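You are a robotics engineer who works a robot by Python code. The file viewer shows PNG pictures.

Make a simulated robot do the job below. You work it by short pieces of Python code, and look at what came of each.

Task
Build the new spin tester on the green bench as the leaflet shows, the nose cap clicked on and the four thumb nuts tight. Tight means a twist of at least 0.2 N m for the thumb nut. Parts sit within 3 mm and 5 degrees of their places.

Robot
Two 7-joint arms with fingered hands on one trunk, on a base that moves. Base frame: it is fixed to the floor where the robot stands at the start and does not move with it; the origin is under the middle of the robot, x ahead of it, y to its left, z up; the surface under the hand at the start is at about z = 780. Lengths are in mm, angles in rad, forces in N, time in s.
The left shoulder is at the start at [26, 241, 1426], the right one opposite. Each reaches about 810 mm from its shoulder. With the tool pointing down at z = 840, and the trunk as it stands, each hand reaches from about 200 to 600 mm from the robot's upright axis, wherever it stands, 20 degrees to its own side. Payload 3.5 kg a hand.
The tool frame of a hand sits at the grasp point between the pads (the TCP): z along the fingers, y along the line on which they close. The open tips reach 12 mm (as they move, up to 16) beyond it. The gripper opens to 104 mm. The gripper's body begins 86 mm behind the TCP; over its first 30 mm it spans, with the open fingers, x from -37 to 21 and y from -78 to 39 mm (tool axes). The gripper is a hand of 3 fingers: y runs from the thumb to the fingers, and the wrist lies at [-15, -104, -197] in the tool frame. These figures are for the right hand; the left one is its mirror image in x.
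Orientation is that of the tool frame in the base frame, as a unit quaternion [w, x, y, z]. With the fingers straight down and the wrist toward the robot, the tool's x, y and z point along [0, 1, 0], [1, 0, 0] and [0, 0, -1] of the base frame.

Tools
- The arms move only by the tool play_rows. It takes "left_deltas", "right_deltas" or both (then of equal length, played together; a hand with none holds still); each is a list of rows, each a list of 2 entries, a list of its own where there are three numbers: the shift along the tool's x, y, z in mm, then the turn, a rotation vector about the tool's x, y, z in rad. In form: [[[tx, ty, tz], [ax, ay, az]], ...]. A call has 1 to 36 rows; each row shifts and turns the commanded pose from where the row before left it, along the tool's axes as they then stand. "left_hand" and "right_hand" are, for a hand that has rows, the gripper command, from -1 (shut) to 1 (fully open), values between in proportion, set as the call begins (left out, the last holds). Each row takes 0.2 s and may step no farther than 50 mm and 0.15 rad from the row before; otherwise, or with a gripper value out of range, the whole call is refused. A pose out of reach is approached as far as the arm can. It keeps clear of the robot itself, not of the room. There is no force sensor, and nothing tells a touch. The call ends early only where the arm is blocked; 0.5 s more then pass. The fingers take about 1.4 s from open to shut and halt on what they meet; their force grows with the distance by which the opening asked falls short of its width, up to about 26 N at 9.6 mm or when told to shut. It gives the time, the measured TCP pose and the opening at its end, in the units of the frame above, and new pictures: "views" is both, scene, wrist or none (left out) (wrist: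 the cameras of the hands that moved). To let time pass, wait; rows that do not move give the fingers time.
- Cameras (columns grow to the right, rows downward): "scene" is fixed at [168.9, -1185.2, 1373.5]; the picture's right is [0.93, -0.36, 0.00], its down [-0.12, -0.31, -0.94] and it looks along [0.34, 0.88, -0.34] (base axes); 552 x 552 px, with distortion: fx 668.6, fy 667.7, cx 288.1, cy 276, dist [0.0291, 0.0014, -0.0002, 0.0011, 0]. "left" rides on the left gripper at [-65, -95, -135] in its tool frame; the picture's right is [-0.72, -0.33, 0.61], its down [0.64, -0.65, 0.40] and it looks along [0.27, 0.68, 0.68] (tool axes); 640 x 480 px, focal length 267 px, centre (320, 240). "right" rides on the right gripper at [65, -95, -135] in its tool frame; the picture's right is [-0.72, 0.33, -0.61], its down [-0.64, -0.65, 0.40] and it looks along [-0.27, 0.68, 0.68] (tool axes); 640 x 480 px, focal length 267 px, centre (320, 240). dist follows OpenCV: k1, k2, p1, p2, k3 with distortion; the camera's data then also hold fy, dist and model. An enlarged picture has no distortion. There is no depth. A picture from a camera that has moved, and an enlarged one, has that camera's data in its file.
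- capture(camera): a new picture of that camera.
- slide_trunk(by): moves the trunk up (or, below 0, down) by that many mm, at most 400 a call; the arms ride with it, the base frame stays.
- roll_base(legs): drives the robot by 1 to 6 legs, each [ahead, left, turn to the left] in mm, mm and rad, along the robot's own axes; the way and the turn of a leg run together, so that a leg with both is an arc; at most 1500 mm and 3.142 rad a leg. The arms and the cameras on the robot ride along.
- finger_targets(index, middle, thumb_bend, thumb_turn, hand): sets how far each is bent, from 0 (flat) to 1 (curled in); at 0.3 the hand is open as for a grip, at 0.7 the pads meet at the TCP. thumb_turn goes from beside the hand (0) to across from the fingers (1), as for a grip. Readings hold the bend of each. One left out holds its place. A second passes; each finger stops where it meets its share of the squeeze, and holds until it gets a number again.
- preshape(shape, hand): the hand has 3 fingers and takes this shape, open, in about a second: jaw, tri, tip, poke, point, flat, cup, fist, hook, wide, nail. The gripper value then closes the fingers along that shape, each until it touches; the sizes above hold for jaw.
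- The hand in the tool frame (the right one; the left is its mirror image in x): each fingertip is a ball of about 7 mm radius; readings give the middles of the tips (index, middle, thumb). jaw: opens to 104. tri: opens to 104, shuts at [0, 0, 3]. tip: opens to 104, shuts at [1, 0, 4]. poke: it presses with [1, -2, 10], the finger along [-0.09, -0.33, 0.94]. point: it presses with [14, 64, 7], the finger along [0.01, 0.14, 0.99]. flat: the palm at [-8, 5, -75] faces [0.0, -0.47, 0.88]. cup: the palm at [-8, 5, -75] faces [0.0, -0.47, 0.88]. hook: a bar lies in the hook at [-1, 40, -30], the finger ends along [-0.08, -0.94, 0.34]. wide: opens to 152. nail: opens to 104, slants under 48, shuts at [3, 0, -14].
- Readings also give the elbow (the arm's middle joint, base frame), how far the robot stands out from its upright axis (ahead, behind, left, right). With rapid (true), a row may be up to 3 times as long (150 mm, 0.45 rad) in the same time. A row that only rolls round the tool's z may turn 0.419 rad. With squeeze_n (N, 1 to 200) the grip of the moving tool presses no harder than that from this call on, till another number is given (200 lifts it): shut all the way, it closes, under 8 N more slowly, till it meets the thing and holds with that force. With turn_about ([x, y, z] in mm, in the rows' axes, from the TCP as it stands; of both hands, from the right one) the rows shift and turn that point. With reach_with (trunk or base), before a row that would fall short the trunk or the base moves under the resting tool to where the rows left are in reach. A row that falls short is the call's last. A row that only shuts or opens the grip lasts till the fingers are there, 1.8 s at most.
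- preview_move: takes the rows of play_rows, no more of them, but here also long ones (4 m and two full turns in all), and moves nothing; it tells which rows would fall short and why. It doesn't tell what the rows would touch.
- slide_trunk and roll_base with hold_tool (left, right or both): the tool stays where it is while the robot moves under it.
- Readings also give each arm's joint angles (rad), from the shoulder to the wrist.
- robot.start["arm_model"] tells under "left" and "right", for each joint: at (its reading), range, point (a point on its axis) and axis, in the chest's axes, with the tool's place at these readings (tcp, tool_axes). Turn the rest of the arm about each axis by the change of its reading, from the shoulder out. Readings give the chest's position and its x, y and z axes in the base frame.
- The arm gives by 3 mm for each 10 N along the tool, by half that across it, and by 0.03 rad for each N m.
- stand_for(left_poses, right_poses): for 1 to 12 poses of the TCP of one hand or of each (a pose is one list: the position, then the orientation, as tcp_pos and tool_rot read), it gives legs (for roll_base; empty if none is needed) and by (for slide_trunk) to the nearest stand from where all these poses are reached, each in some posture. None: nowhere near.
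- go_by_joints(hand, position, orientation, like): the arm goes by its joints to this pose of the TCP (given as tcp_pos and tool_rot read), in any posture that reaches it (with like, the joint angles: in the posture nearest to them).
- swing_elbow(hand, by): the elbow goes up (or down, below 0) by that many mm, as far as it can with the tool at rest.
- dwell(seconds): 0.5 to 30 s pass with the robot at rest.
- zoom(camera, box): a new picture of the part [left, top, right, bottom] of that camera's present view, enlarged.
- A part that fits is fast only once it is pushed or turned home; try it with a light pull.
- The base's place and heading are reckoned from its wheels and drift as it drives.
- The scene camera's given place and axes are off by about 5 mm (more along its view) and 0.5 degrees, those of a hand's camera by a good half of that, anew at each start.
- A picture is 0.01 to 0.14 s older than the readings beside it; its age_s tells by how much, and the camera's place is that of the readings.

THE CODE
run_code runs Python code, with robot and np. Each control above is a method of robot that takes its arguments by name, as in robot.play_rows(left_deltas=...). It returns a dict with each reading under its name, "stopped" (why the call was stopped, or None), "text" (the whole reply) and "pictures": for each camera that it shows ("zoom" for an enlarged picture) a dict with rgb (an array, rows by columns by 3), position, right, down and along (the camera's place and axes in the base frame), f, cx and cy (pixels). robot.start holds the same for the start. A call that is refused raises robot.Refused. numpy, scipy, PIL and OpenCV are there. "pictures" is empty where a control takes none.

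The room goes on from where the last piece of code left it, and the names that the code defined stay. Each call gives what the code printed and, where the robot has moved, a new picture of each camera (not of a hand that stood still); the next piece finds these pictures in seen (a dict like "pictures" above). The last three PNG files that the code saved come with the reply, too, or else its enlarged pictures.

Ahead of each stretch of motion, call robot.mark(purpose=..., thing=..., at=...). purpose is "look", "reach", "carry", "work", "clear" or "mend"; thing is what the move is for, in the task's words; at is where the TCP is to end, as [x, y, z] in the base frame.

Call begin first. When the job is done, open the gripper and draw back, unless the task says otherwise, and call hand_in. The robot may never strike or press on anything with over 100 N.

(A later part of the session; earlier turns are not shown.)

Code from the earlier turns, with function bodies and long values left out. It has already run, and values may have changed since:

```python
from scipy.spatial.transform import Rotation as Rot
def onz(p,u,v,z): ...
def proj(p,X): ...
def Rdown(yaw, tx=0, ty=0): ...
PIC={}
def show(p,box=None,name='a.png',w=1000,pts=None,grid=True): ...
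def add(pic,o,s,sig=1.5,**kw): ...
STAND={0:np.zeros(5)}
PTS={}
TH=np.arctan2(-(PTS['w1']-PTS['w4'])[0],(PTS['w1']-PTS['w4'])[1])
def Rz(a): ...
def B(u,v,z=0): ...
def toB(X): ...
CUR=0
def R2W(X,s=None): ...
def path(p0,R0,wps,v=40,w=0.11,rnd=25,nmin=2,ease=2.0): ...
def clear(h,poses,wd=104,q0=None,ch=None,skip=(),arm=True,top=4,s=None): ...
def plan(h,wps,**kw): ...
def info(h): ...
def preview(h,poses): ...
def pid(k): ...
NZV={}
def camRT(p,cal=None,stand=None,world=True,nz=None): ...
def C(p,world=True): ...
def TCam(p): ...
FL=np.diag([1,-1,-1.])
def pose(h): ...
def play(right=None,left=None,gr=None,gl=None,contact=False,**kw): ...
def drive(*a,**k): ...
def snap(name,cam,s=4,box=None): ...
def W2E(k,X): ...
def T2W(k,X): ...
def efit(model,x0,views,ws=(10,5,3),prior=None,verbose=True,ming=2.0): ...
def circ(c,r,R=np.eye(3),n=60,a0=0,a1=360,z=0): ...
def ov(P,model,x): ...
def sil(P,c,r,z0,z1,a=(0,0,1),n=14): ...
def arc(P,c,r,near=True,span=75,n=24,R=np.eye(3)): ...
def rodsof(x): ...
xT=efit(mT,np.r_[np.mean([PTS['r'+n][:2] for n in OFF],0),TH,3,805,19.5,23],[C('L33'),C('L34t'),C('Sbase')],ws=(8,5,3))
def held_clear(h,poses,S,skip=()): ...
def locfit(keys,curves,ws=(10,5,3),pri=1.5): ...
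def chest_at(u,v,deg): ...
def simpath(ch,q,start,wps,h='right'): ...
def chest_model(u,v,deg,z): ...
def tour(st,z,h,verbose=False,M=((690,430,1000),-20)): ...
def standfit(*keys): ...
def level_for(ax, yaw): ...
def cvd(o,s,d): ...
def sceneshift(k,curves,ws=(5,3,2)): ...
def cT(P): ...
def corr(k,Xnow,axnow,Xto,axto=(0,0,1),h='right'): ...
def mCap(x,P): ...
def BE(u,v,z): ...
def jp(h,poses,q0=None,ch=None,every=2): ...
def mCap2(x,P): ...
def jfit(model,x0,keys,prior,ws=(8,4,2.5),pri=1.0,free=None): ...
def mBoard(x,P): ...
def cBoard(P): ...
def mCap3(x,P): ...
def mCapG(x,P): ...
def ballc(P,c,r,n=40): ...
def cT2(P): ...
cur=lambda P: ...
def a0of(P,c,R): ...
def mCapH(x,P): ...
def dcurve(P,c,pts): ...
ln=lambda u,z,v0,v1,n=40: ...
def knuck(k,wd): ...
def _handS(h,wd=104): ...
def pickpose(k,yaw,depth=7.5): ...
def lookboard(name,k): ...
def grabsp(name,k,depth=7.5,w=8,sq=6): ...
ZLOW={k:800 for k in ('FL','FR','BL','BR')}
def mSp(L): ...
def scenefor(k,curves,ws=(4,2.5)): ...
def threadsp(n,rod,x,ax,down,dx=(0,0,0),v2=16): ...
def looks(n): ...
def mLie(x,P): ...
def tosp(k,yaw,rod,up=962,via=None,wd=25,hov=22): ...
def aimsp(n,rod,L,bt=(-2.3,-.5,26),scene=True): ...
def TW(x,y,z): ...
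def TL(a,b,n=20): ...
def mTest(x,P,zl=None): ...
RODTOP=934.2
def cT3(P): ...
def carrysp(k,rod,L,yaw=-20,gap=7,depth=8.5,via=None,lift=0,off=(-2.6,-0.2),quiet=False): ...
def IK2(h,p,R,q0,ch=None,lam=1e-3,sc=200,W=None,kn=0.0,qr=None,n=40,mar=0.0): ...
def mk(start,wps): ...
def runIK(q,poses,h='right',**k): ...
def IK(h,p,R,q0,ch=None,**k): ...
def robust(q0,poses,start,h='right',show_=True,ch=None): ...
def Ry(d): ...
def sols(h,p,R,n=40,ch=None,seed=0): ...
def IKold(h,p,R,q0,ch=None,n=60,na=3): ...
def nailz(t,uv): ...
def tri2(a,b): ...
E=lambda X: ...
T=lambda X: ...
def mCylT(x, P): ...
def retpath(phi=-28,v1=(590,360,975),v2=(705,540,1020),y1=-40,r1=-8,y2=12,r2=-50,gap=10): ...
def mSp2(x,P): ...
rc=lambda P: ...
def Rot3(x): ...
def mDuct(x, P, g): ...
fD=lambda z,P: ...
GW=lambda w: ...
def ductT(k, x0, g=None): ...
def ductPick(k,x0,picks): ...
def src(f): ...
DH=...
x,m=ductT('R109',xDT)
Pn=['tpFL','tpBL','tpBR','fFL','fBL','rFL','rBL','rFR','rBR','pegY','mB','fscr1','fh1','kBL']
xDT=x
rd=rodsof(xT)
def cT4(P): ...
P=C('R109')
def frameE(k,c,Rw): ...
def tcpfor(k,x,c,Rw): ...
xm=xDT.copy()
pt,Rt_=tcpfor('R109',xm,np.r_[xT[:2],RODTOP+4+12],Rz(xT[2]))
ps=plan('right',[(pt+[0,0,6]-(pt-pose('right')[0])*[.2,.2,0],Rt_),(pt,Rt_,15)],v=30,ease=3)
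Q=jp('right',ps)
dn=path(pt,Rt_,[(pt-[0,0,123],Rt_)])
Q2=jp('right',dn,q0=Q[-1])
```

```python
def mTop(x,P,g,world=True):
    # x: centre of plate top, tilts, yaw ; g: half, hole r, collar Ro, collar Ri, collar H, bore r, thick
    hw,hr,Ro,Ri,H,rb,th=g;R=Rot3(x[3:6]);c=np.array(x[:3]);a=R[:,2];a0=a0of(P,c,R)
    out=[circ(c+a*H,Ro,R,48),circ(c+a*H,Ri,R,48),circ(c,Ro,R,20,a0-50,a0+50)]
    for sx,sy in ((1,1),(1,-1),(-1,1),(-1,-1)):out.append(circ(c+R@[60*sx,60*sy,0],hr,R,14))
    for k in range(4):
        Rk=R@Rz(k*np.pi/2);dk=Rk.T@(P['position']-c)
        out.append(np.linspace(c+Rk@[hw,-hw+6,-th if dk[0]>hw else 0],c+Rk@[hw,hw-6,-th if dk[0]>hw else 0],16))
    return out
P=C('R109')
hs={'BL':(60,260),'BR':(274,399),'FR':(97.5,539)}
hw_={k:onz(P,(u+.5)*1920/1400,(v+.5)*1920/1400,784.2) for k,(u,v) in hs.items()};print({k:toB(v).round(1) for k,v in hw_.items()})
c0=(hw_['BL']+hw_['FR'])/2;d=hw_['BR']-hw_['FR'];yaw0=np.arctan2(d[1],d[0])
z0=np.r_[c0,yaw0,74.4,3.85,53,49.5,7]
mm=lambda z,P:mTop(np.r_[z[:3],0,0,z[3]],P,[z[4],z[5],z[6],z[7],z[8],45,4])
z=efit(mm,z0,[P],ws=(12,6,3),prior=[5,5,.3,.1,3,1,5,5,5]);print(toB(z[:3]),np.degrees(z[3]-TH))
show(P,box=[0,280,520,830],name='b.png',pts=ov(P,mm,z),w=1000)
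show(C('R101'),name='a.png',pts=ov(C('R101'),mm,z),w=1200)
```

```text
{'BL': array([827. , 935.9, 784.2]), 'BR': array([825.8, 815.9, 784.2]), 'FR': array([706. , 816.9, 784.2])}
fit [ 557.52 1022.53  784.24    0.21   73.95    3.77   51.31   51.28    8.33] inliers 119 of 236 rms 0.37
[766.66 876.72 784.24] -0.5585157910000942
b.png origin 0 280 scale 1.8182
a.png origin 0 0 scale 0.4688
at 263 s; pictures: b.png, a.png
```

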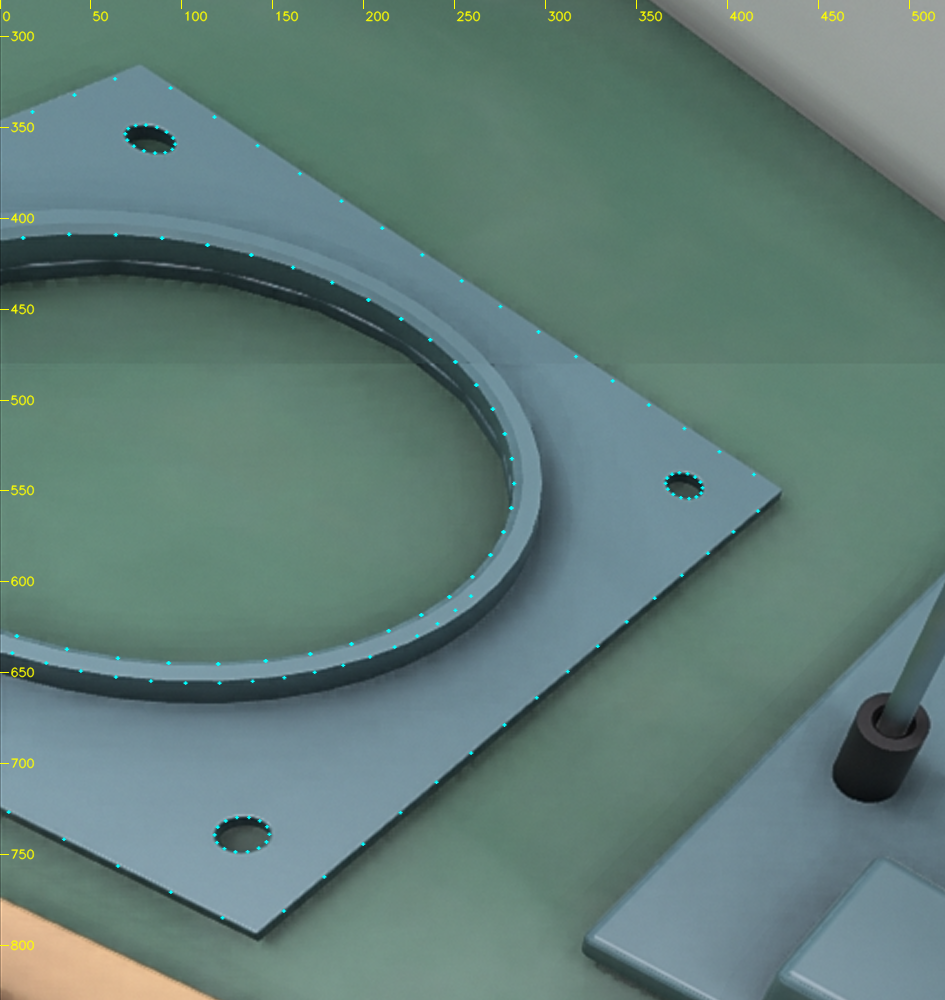

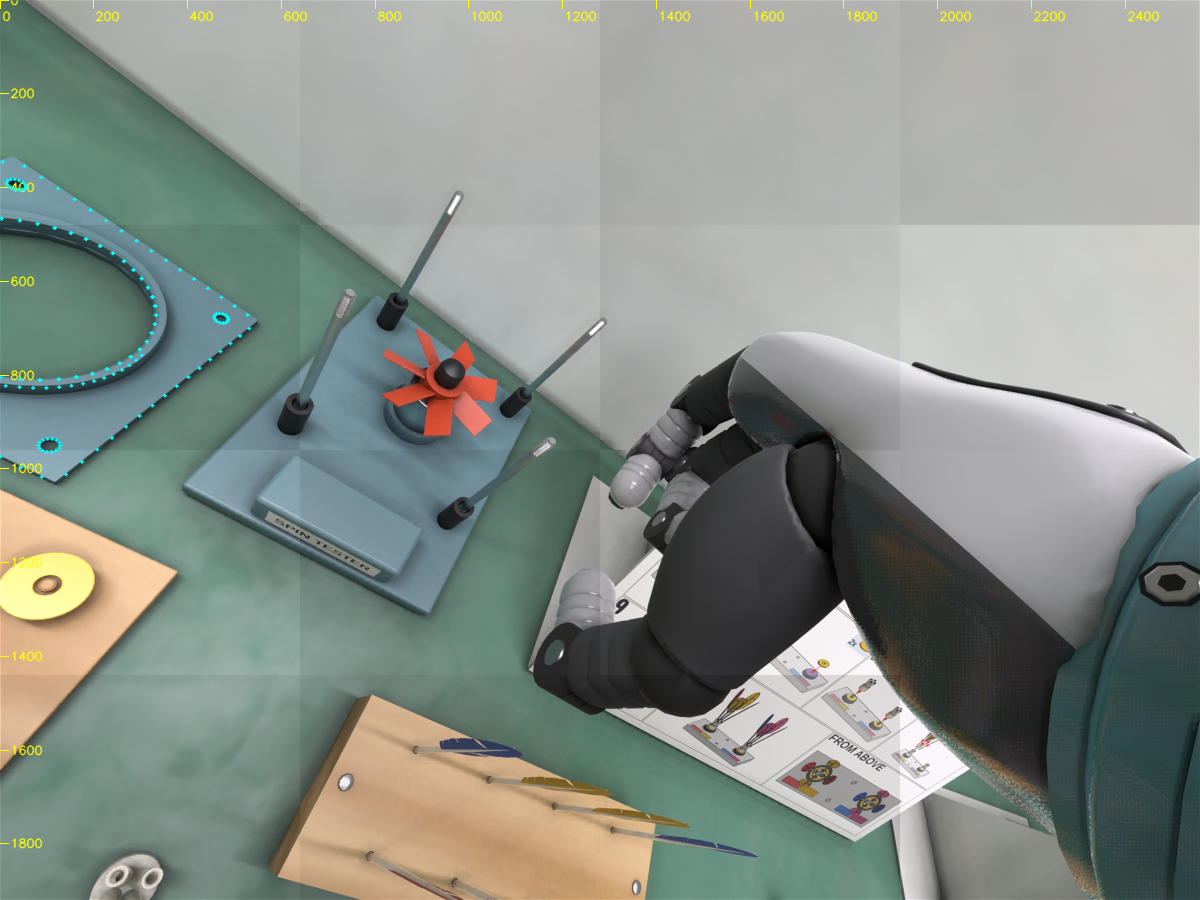

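```python
z0=z.copy();z0[6]=54.6;z0[7]=51.3;z0[4]=74.5
z=efit(mm,z0,[P],ws=(4,2.5),prior=[5,5,.1,.1,3,1,5,5,5]);print(toB(z[:3]),np.degrees(z[3]-TH))
xTP=np.r_[z[:3],0,0,z[3]];gTP=[z[4],z[5],z[6],z[7],z[8],45,4]
robot.mark(purpose='carry',thing='duct',at=pt.tolist())
r=play(right=ps)
snap('R110','right',4);snap('S110','scene',6,box=[130,140,230,240])
x,m=ductT('R110',xDT)
P=C('R110');show(P,name='b.png',pts=ov(TCam('R110'),m,x)+[proj(P,c) for c in mTop(xTP,P,gTP)],w=1300)
show(PIC['S110'],name='a.png')
```

```text
fit [ 557.49 1022.44  784.24    0.21   73.88    3.79   55.56   51.24    8.52] inliers 95 of 236 rms 0.34
[766.61 876.63 784.24] -0.5481011513088234
right meas-cmd [ 0.3 -0.4 -0.1] [-0.04 -0.02  0.12]
right t 266.1 tcp [ 682.88  822.65 1019.29] benchW [ 840.1  681.3 1019.3] yaw/tilt [-2.27 -1.39 -0.56] w 98.7 q [0.96, 0.78, -0.62, 1.567, 0.557, -1.478, 0.785] elbowB [ 536.  490. 1127.] tips [[6.6, 58.2, 2.5], [-10.9, 54.5, 3.7], [-0.6, -57.2, 2.4]]
duct in tool [-1.92 -1.07 70.35] tilt [ 1.37 -1.12] yaw -89.11
b.png origin 0 0 scale 0.5078
a.png origin 0 0 scale 0.9058
at 266 s; pictures: scene, right, b.png, a.png
```

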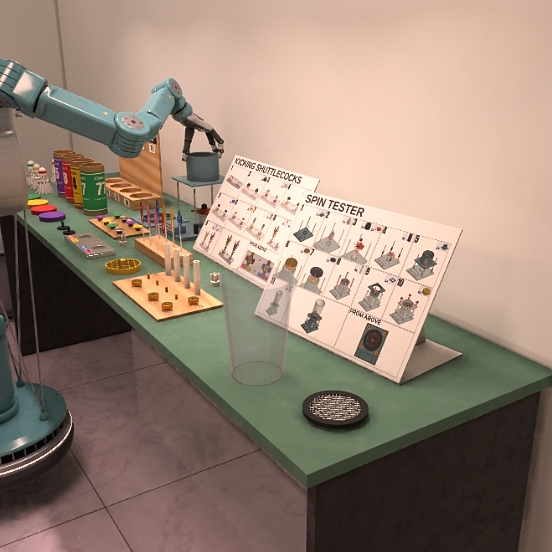

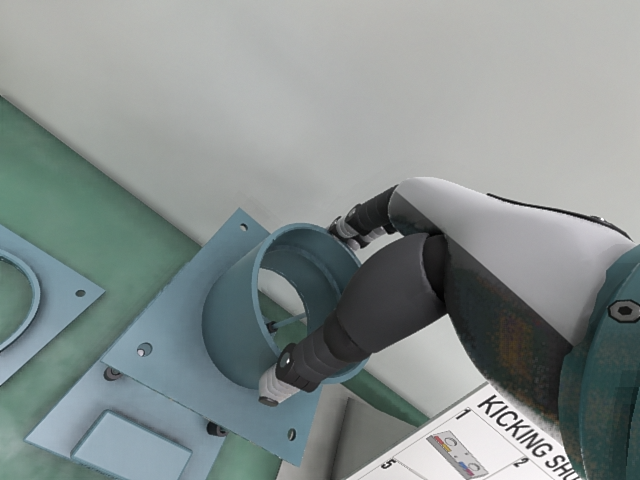

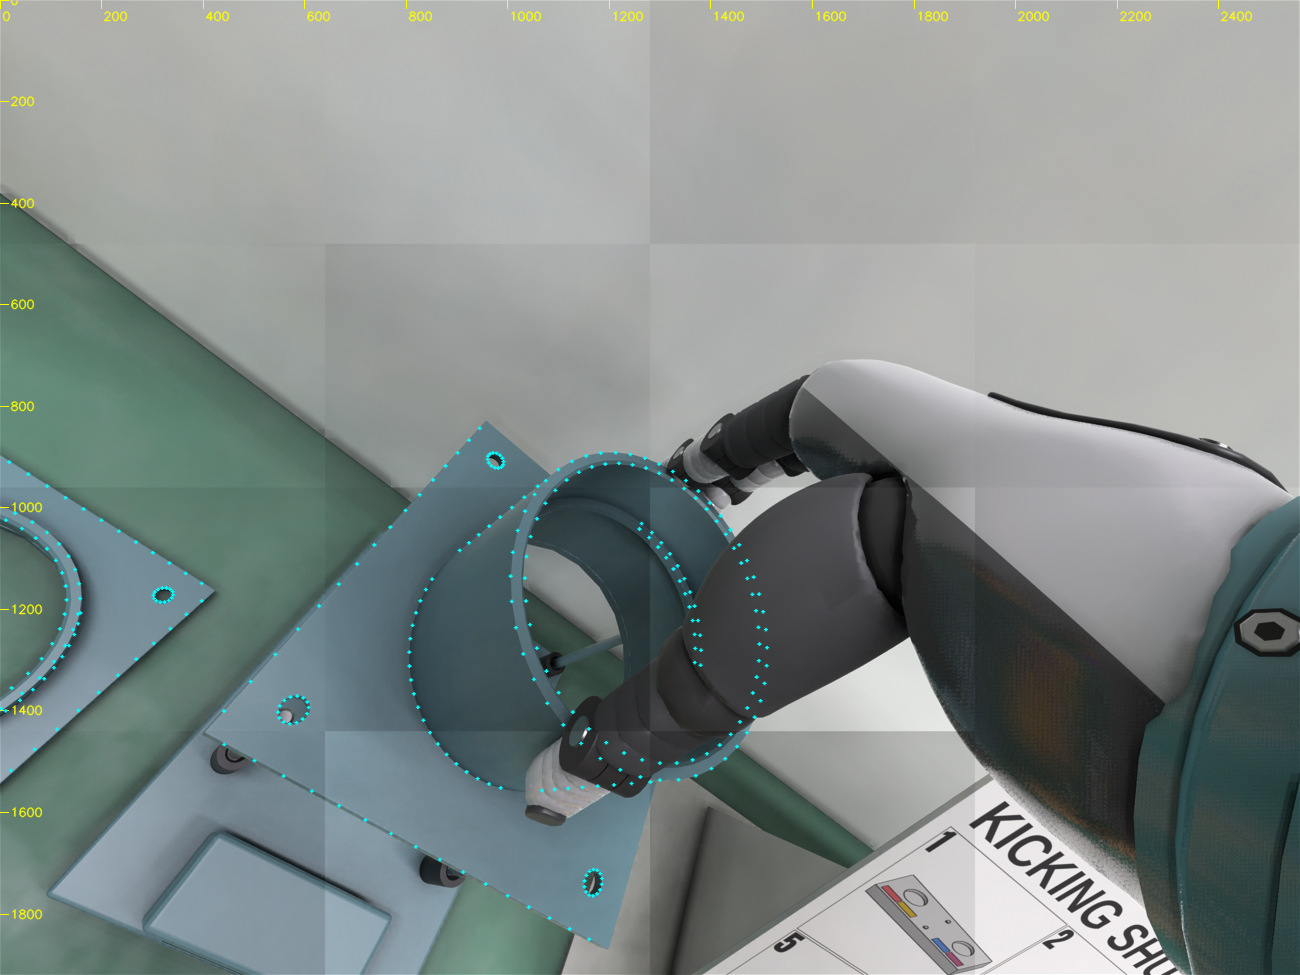

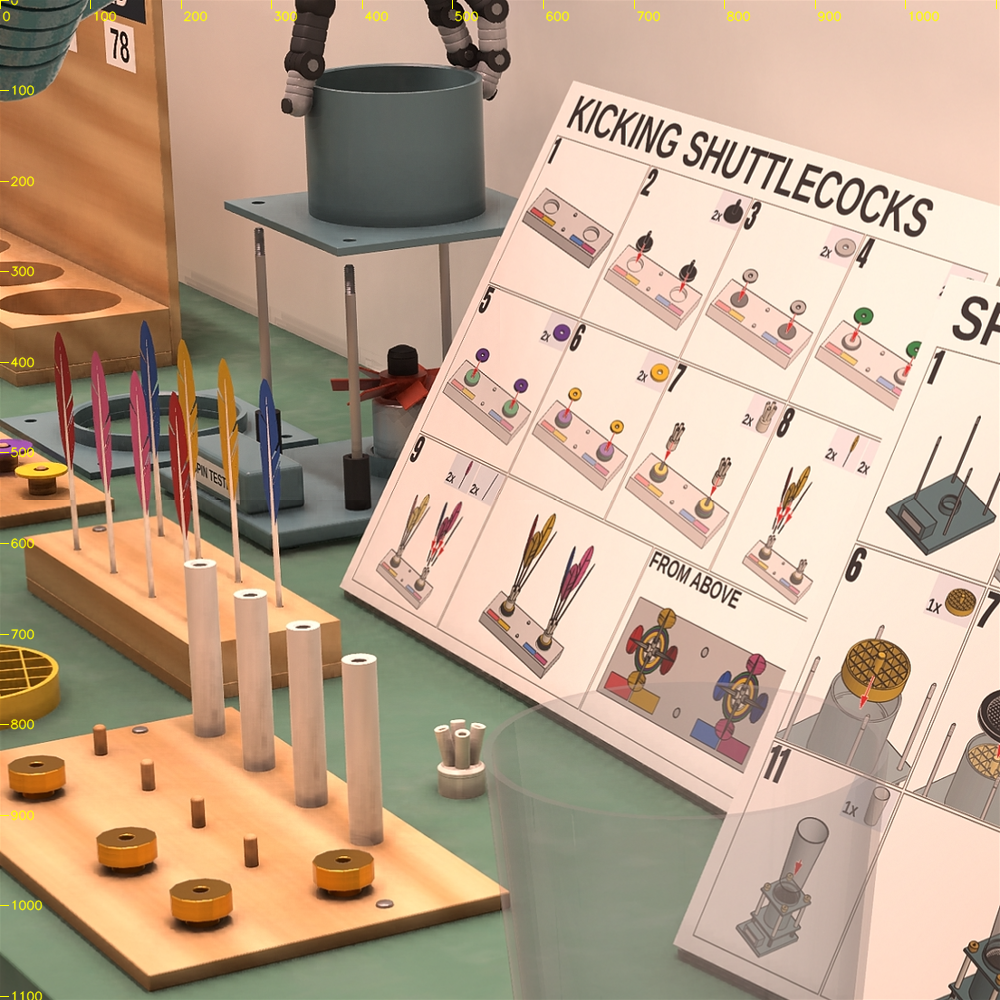

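```python
xDT=x
def cT5(P):
    rd=rodsof(xT);t=mTop(xTP,P,gTP)
    out=[t[1],t[4],t[7],t[10]]
    out+=[circ(np.r_[rd['FL'][:2],RODTOP],1.97,n=16)]+sil(P,rd['BR'],2.97,830,890,n=16)+sil(P,rd['FL'],7.45,797,818,n=6)+sil(P,rd['FR'],7.45,797,815,n=6)
    out+=[TL((-110,79.5,793),(-50,79.5,793),24)]
    return out
locfit(['R110'],cT5,ws=(8,4,2.5))
P=C('R110')
def holesW(k,x):
    H={'FL':(-60,60),'FR':(-60,-60),'BL':(60,60),'BR':(60,-60)};o={}
    for n,hh in H.items():o[n]=T2W(k,FL@(x[:3]+Rot3(x[3:6])@np.r_[hh,-4]))
    return o
hw=holesW('R110',x)
for n in hw:print(n,toB(hw[n]-np.r_[rd[n][:2],RODTOP]).round(2))
show(P,box=[0,850,1400,1900],name='b.png',pts=[proj(P,c) for c in cT5(P)],w=1400)
show(P,box=[520,1340,640,1460],name='c.png',pts=[proj(P,c) for c in cT5(P)]+ov(TCam('R110'),m,x),w=600)
cS=lambda P:sum([sil(P,rd[k],2.97,870,914,n=16) for k in ('FL','FR','BL')],[])
S=scenefor('S110',cS)
show(S,box=[200,150,620,420],name='a.png',w=1260,pts=[proj(S,c) for c in cS(S)]+[proj(S,circ(hw[n]+[0,0,4],3.85,n=12)) for n in hw]+[proj(S,circ(np.r_[rd[n][:2],RODTOP],2,n=8)) for n in hw])
```

```text
R110 nz [ 0.01  1.06 -1.73] [-0.01 -0.02 -0.21] inl 96 / 110
FL [0.45 0.07 9.6 ]
FR [1.22 0.07 8.44]
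BL [0.46 0.84 9.69]
BR [1.23 0.84 8.54]
b.png origin 0 850 scale 1.0
c.png origin 520 1340 scale 5.0
scene shift [-0.12]
a.png origin 200 150 scale 3.0
at 266 s; pictures: b.png, c.png, a.png
```

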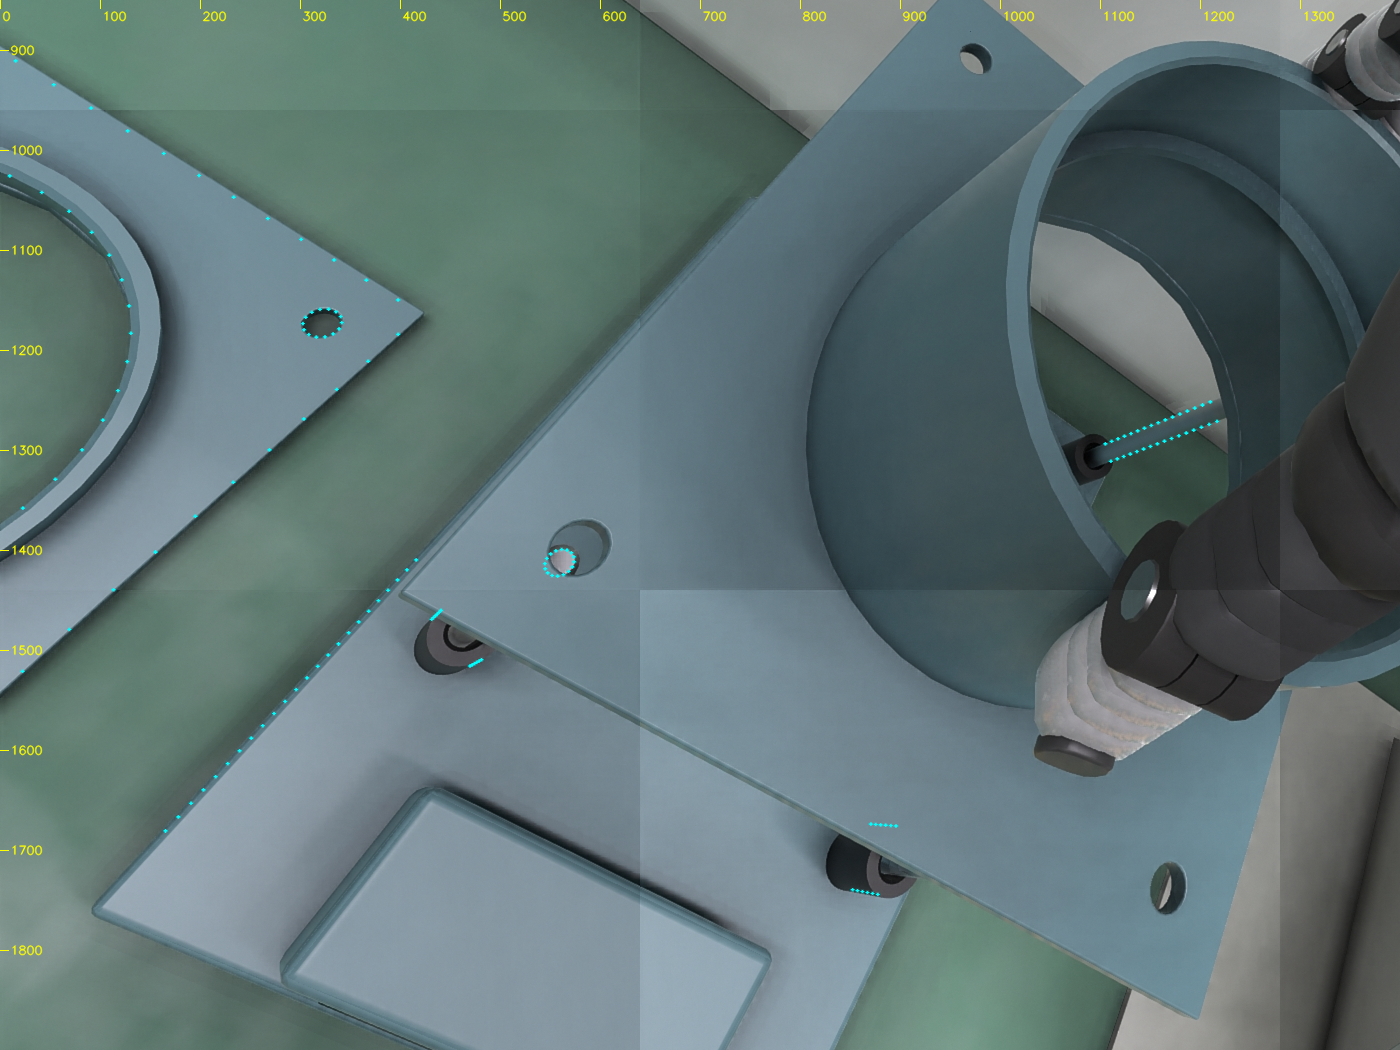

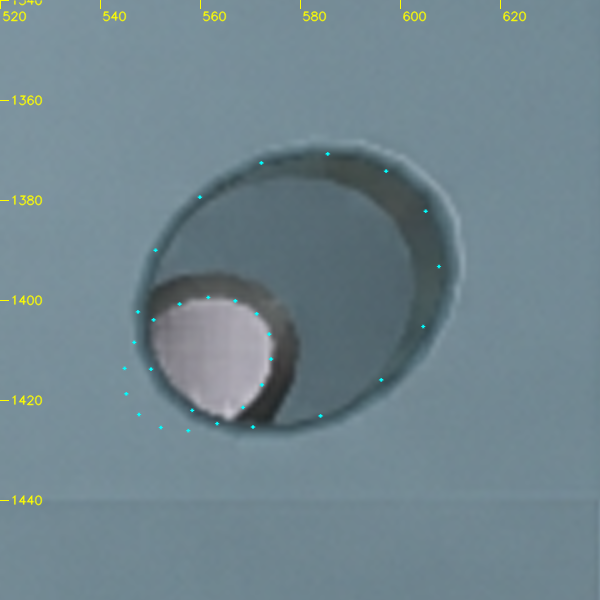

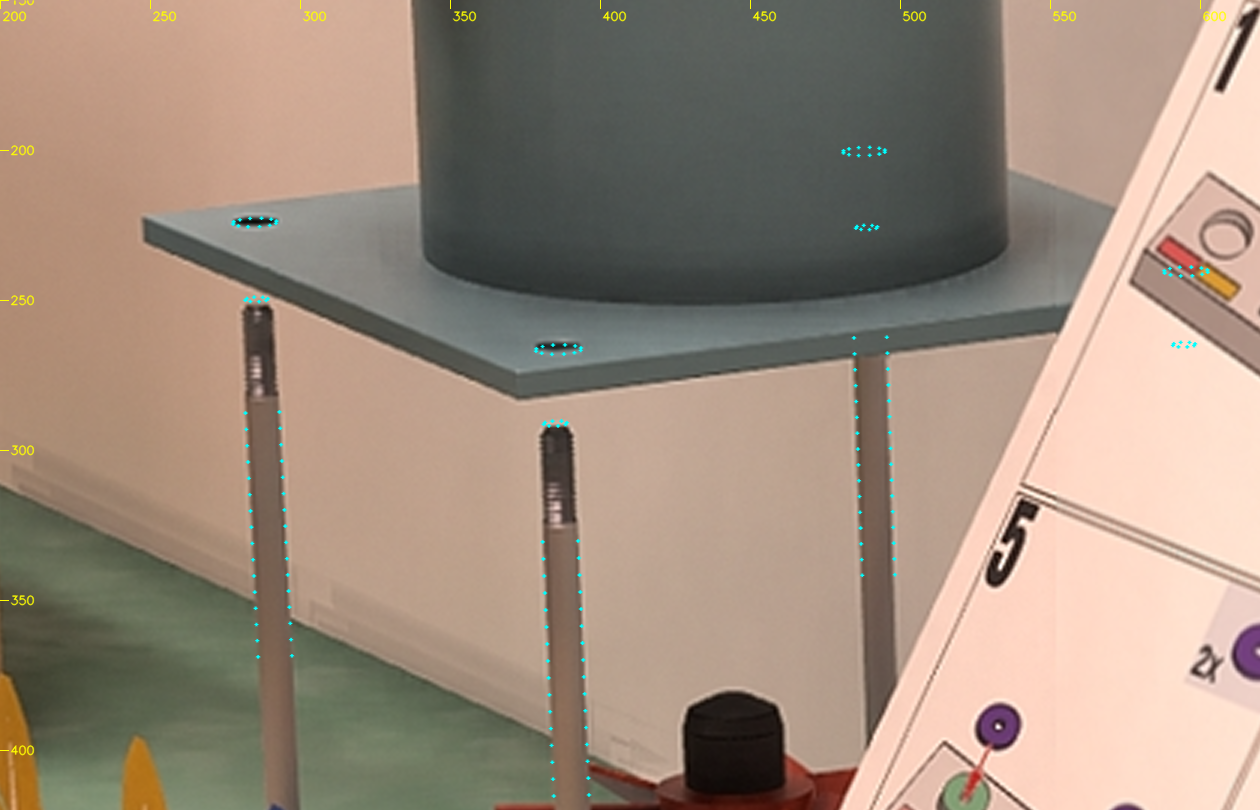

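```python
p1,R1=tcpfor('R110',xDT,np.r_[xT[:2],RODTOP+4+3],Rz(xT[2]))
p2=p1-[0,0,11]
print(p1-pose('right')[0])
ps=plan('right',[(p1,R1,4),(p2,R1,4)],w=0.02,rnd=1,ease=1)
print(len(ps))
robot.mark(purpose='carry',thing='duct',at=(p1-[0,0,113]).tolist())
r=play(right=ps)
snap('R111','right',4);snap('S111','scene',6,box=[130,140,230,240])
x,m=ductT('R111',xDT)
P=C('R111');show(P,name='b.png',box=[0,800,1400,1900],w=1200)
show(PIC['S111'],box=[200,100,620,420],name='a.png')
```

```text
[-0.8   0.11 -6.1 ]
6
right meas-cmd [-0.2 -0.  -0.8] [0.12 0.27 0.25]
right t 267.7 tcp [ 682.    822.76 1001.84] benchW [ 839.2  681.6 1001.8] yaw/tilt [-2.51 -1.23 -1.03] w 98.7 q [0.934, 0.775, -0.628, 1.553, 0.539, -1.45, 0.791] elbowB [ 534.  490. 1123.] tips [[6.6, 58.2, 2.5], [-10.9, 54.5, 3.7], [-0.6, -57.2, 2.4]]
duct in tool [-2.04 -0.9  70.6 ] tilt [ 1.09 -0.92] yaw -89.13
b.png origin 0 800 scale 0.8571
a.png origin 200 100 scale 2.381
at 268 s; pictures: scene, right, b.png, a.png
```

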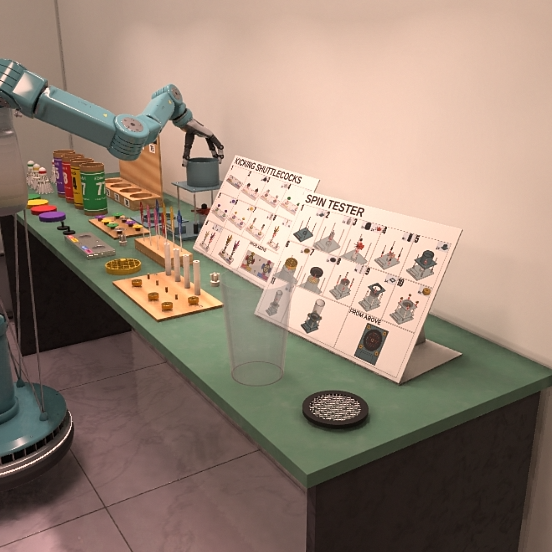

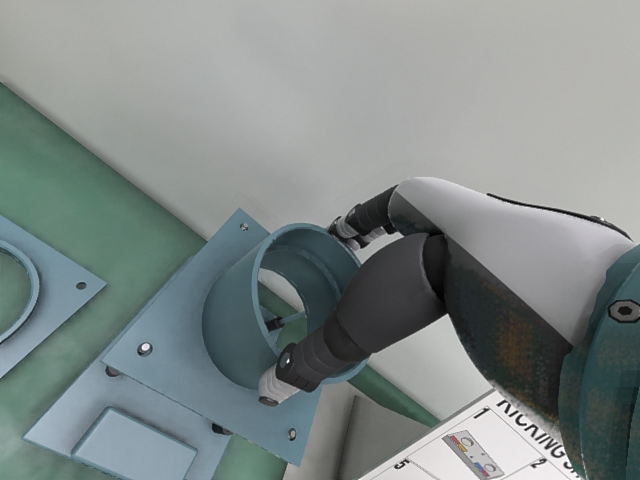

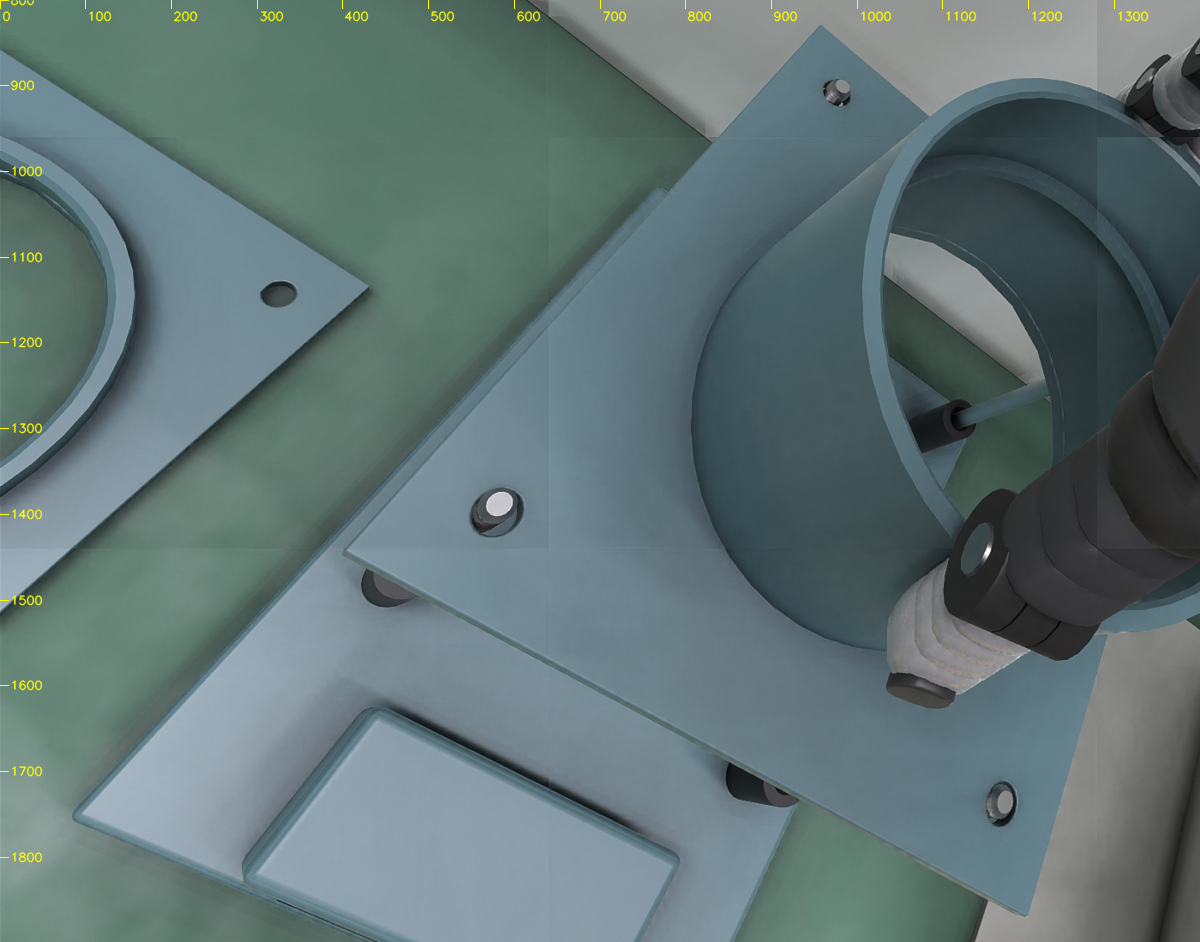

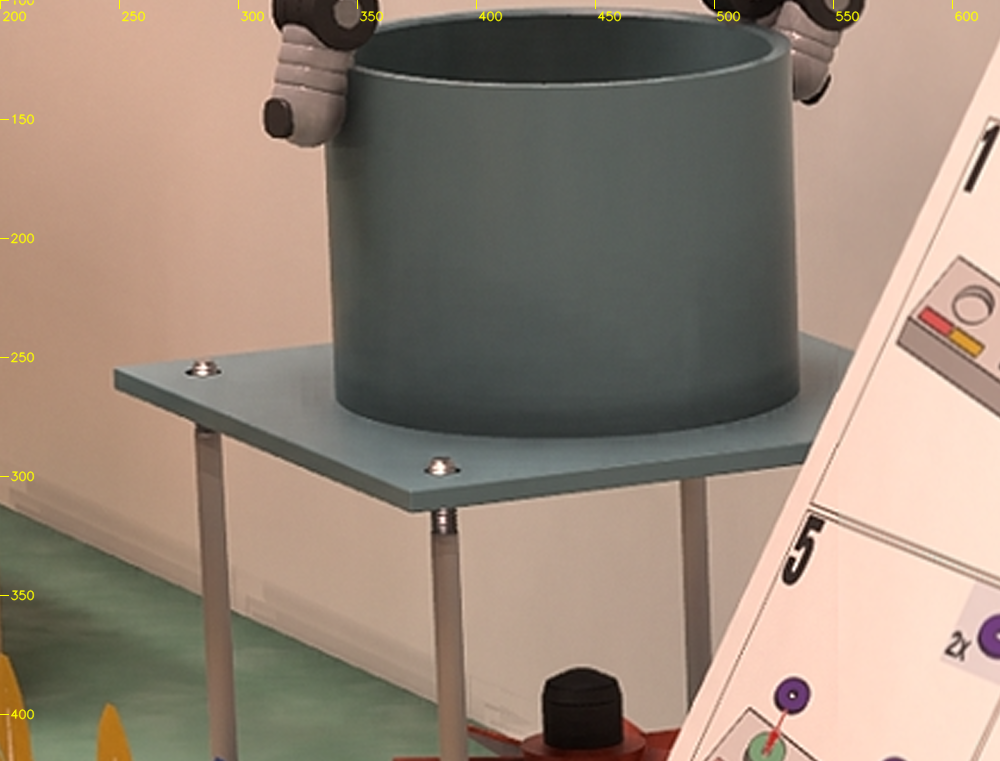

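```python
xDT=x
p,R=pose('right')
ps=plan('right',[(p-[0,0,68],R,16),(p-[0,0,103.5],R,9)],rnd=1,ease=1.5)
print(len(ps))
r=play(right=ps)
snap('R112','right',4);snap('S112','scene',6,box=[130,140,230,240])
x,m=ductT('R112',xDT)
P=C('R112');show(P,name='b.png',box=[0,500,1600,1900],w=1200)
show(PIC['S112'],box=[200,200,620,620],name='a.png')
```

```text
10
right meas-cmd [ 1.1 -0.   1.9] [-0.1  -0.22 -0.11]
right t 270.0 tcp [682.64 822.75 899.42] benchW [839.9 681.5 899.4] yaw/tilt [-2.58 -1.37 -1.12] w 98.6 q [0.787, 0.721, -0.682, 1.414, 0.426, -1.204, 0.85] elbowB [ 514.  496. 1084.] tips [[5.7, 57.3, 2.3], [-11.1, 55.2, 5.3], [-0.4, -56.9, 2.2]]
duct in tool [-1.61 -0.99 70.91] tilt [ 1.04 -1.18] yaw -89.17
b.png origin 0 500 scale 0.75
a.png origin 200 200 scale 2.381
at 270 s; pictures: scene, right, b.png, a.png
```

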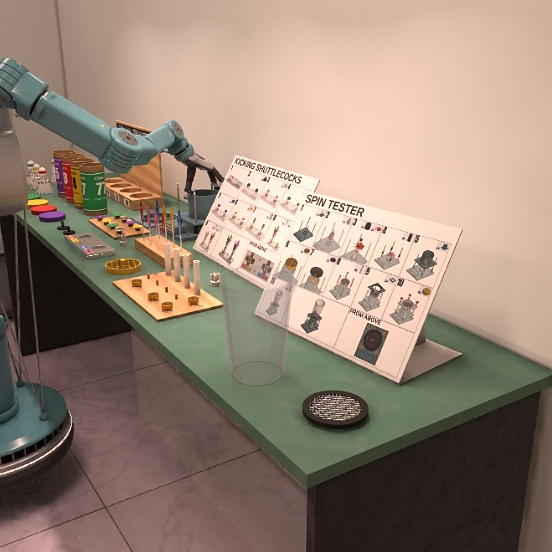

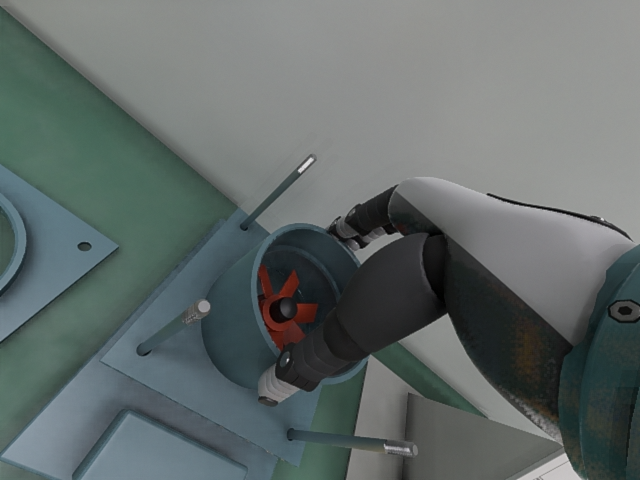

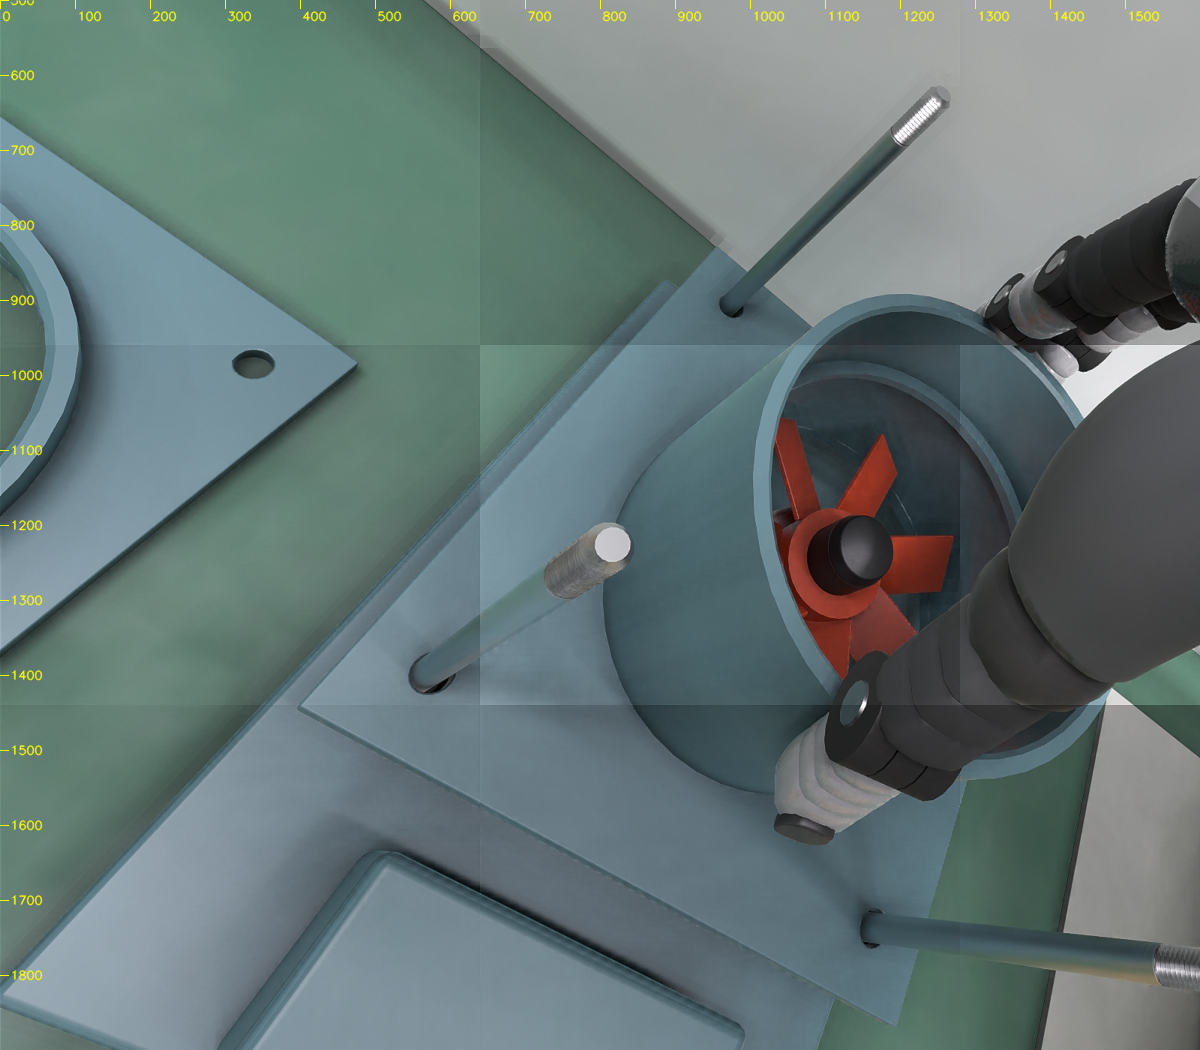

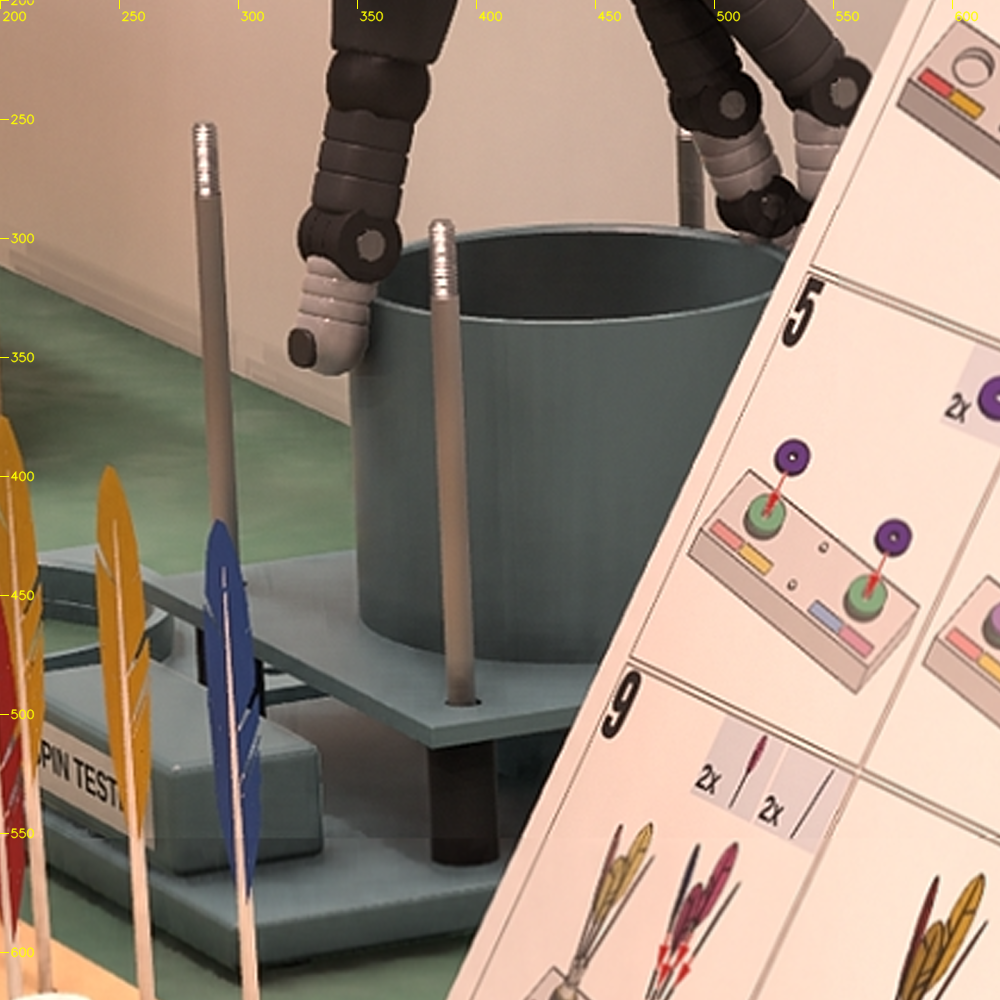

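```python
xDT=x;DUCT=True
ZLOW={k:835 for k in ZLOW}
def cT6(P,keys=('FL','BL','FR')):
    rd=rodsof(xT);out=[]
    for k in keys:
        c=rd[k];out+=sil(P,c,2.97,ZLOW[k],914,n=16)+[circ(np.r_[c[:2],RODTOP],1.97,n=12),arc(P,np.r_[c[:2],918.3],2.97,span=55,n=8)]
    t=mTop(xTP,P,gTP);out+=[t[4],t[10]]
    return [c for c in out if (((c-P['position'])@P['along'])>15).all()]
locfit(['R112'],cT6,ws=(10,5,2.5))
hw=holesW('R112',x)
for n in hw:print(n,toB(hw[n]-np.r_[rd[n][:2],823.8]).round(2))
P=C('R112');show(P,name='b.png',box=[0,500,1800,1900],w=1200,pts=[proj(P,c) for c in cT6(P)]+ov(TCam('R112'),m,x))
S=scenefor('S112',cS)
show(S,box=[240,420,480,620],name='a.png',w=1000,pts=[proj(S,circ(np.r_[rd[n][:2],827.8],3.85,n=12)) for n in hw]+[proj(S,circ(np.r_[rd[n][:2],793.8],7.4,n=16)) for n in hw])
```

```text
R112 nz [-0.43  0.58  0.27] [-0.1  -0.01 -0.16] inl 138 / 151
FL [ 0.05 -0.48  0.77]
FR [ 0.14 -0.48  0.86]
BL [ 0.05 -0.39  1.42]
BR [ 0.14 -0.39  1.51]
b.png origin 0 500 scale 0.6667
scene shift [-0.1]
a.png origin 240 420 scale 4.1667
at 270 s; pictures: b.png, a.png
```

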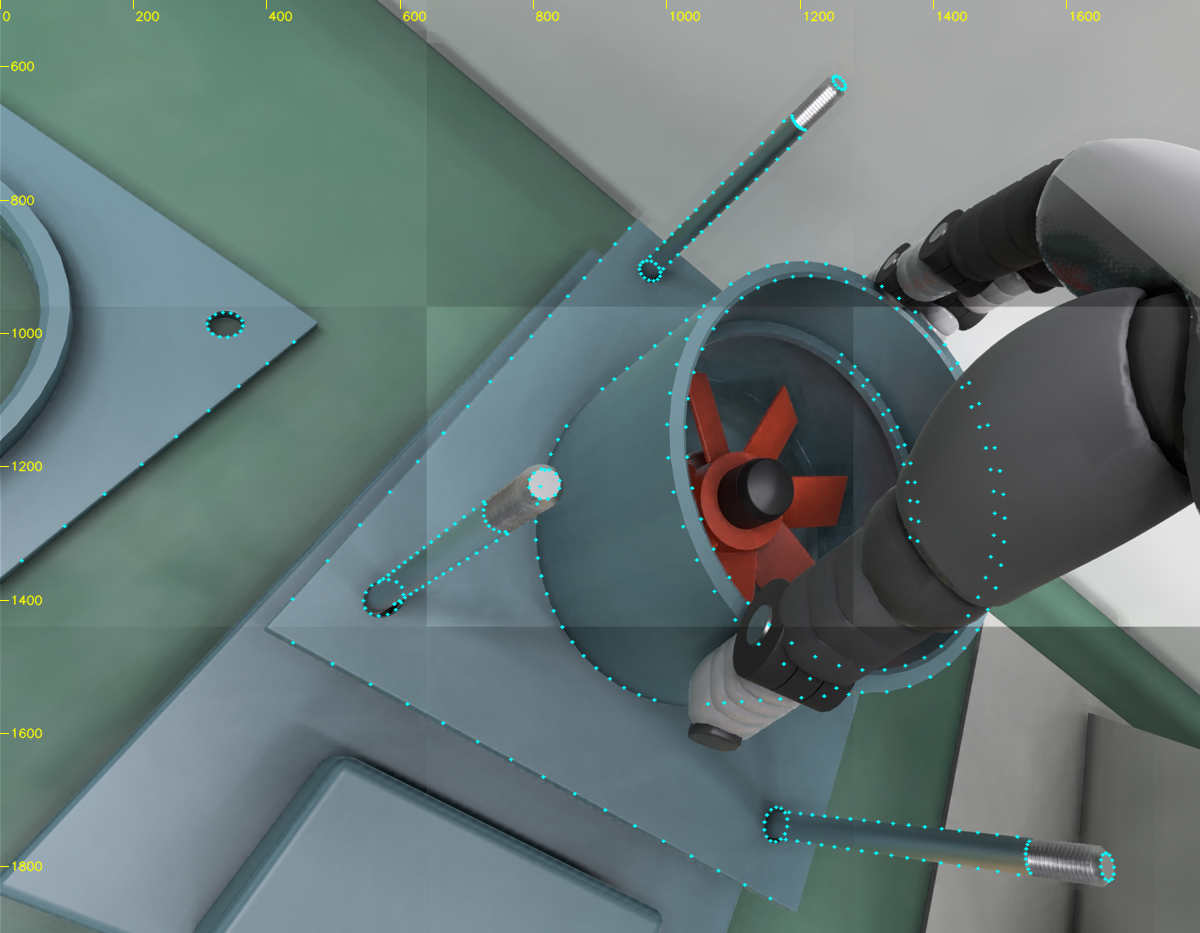

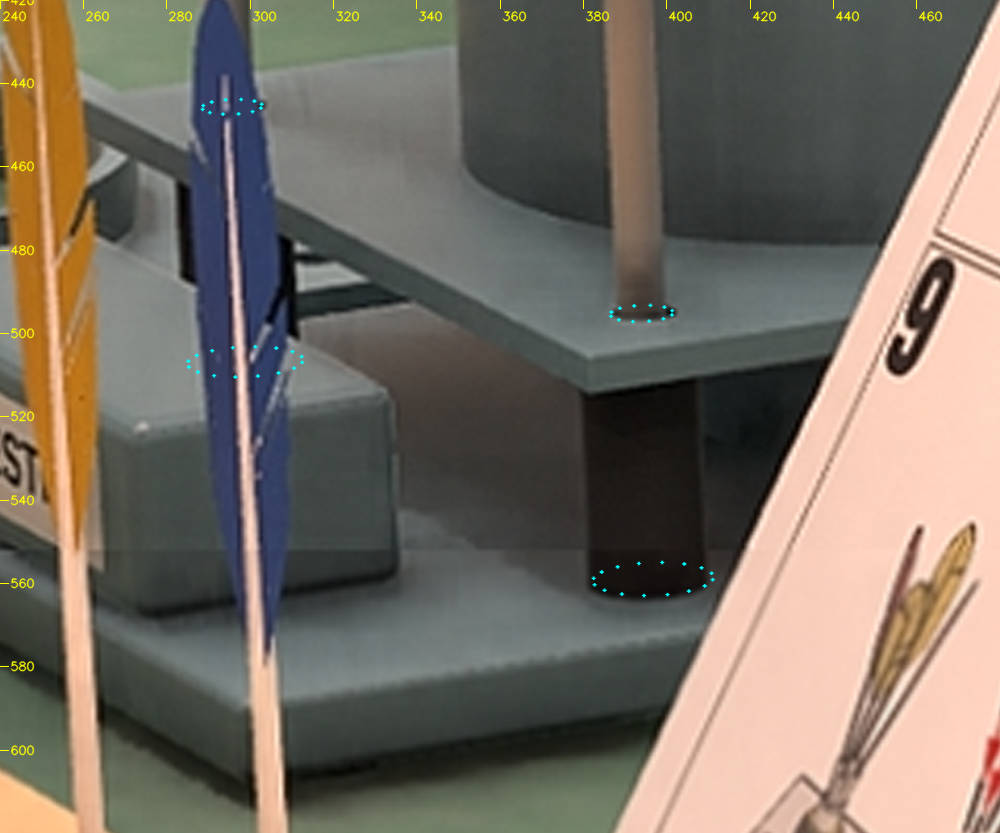

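```python
snap('LF','scene',6,box=[262,240,354,332]);show(PIC['LF'],name='a.png',w=1100)
snap('LG','scene',6,box=[340,300,432,392]);show(PIC['LG'],name='b.png',w=1100)
hc=B(478.6,446.6,796)
for k,P in PIC.items():
    if P['cam']!='scene' and 'stand' in P:
        try:
            c=C(k);d=(hc-c['position'])@c['along'];q=proj(c,hc)
            if d>30 and 0<q[0]<P['rgb'].shape[1] and 0<q[1]<P['rgb'].shape[0]:print(k,round(np.linalg.norm(hc-c['position'])),q.round(),P['rgb'].shape[:2],pid(k) in NZV)
        except Exception as e:pass
snap('SH','scene',6,box=[85,220,177,312]);show(PIC['SH'],name='c.png',w=1100)
```

```text
a.png origin 0 0 scale 1.9928
b.png origin 0 0 scale 1.9928
L0 472 [1191. 1393.] (1920, 2560) True
L1 594 [ 678. 1233.] (1440, 1920) True
c.png origin 0 0 scale 1.9928
at 270 s; pictures: a.png, b.png, c.png
```

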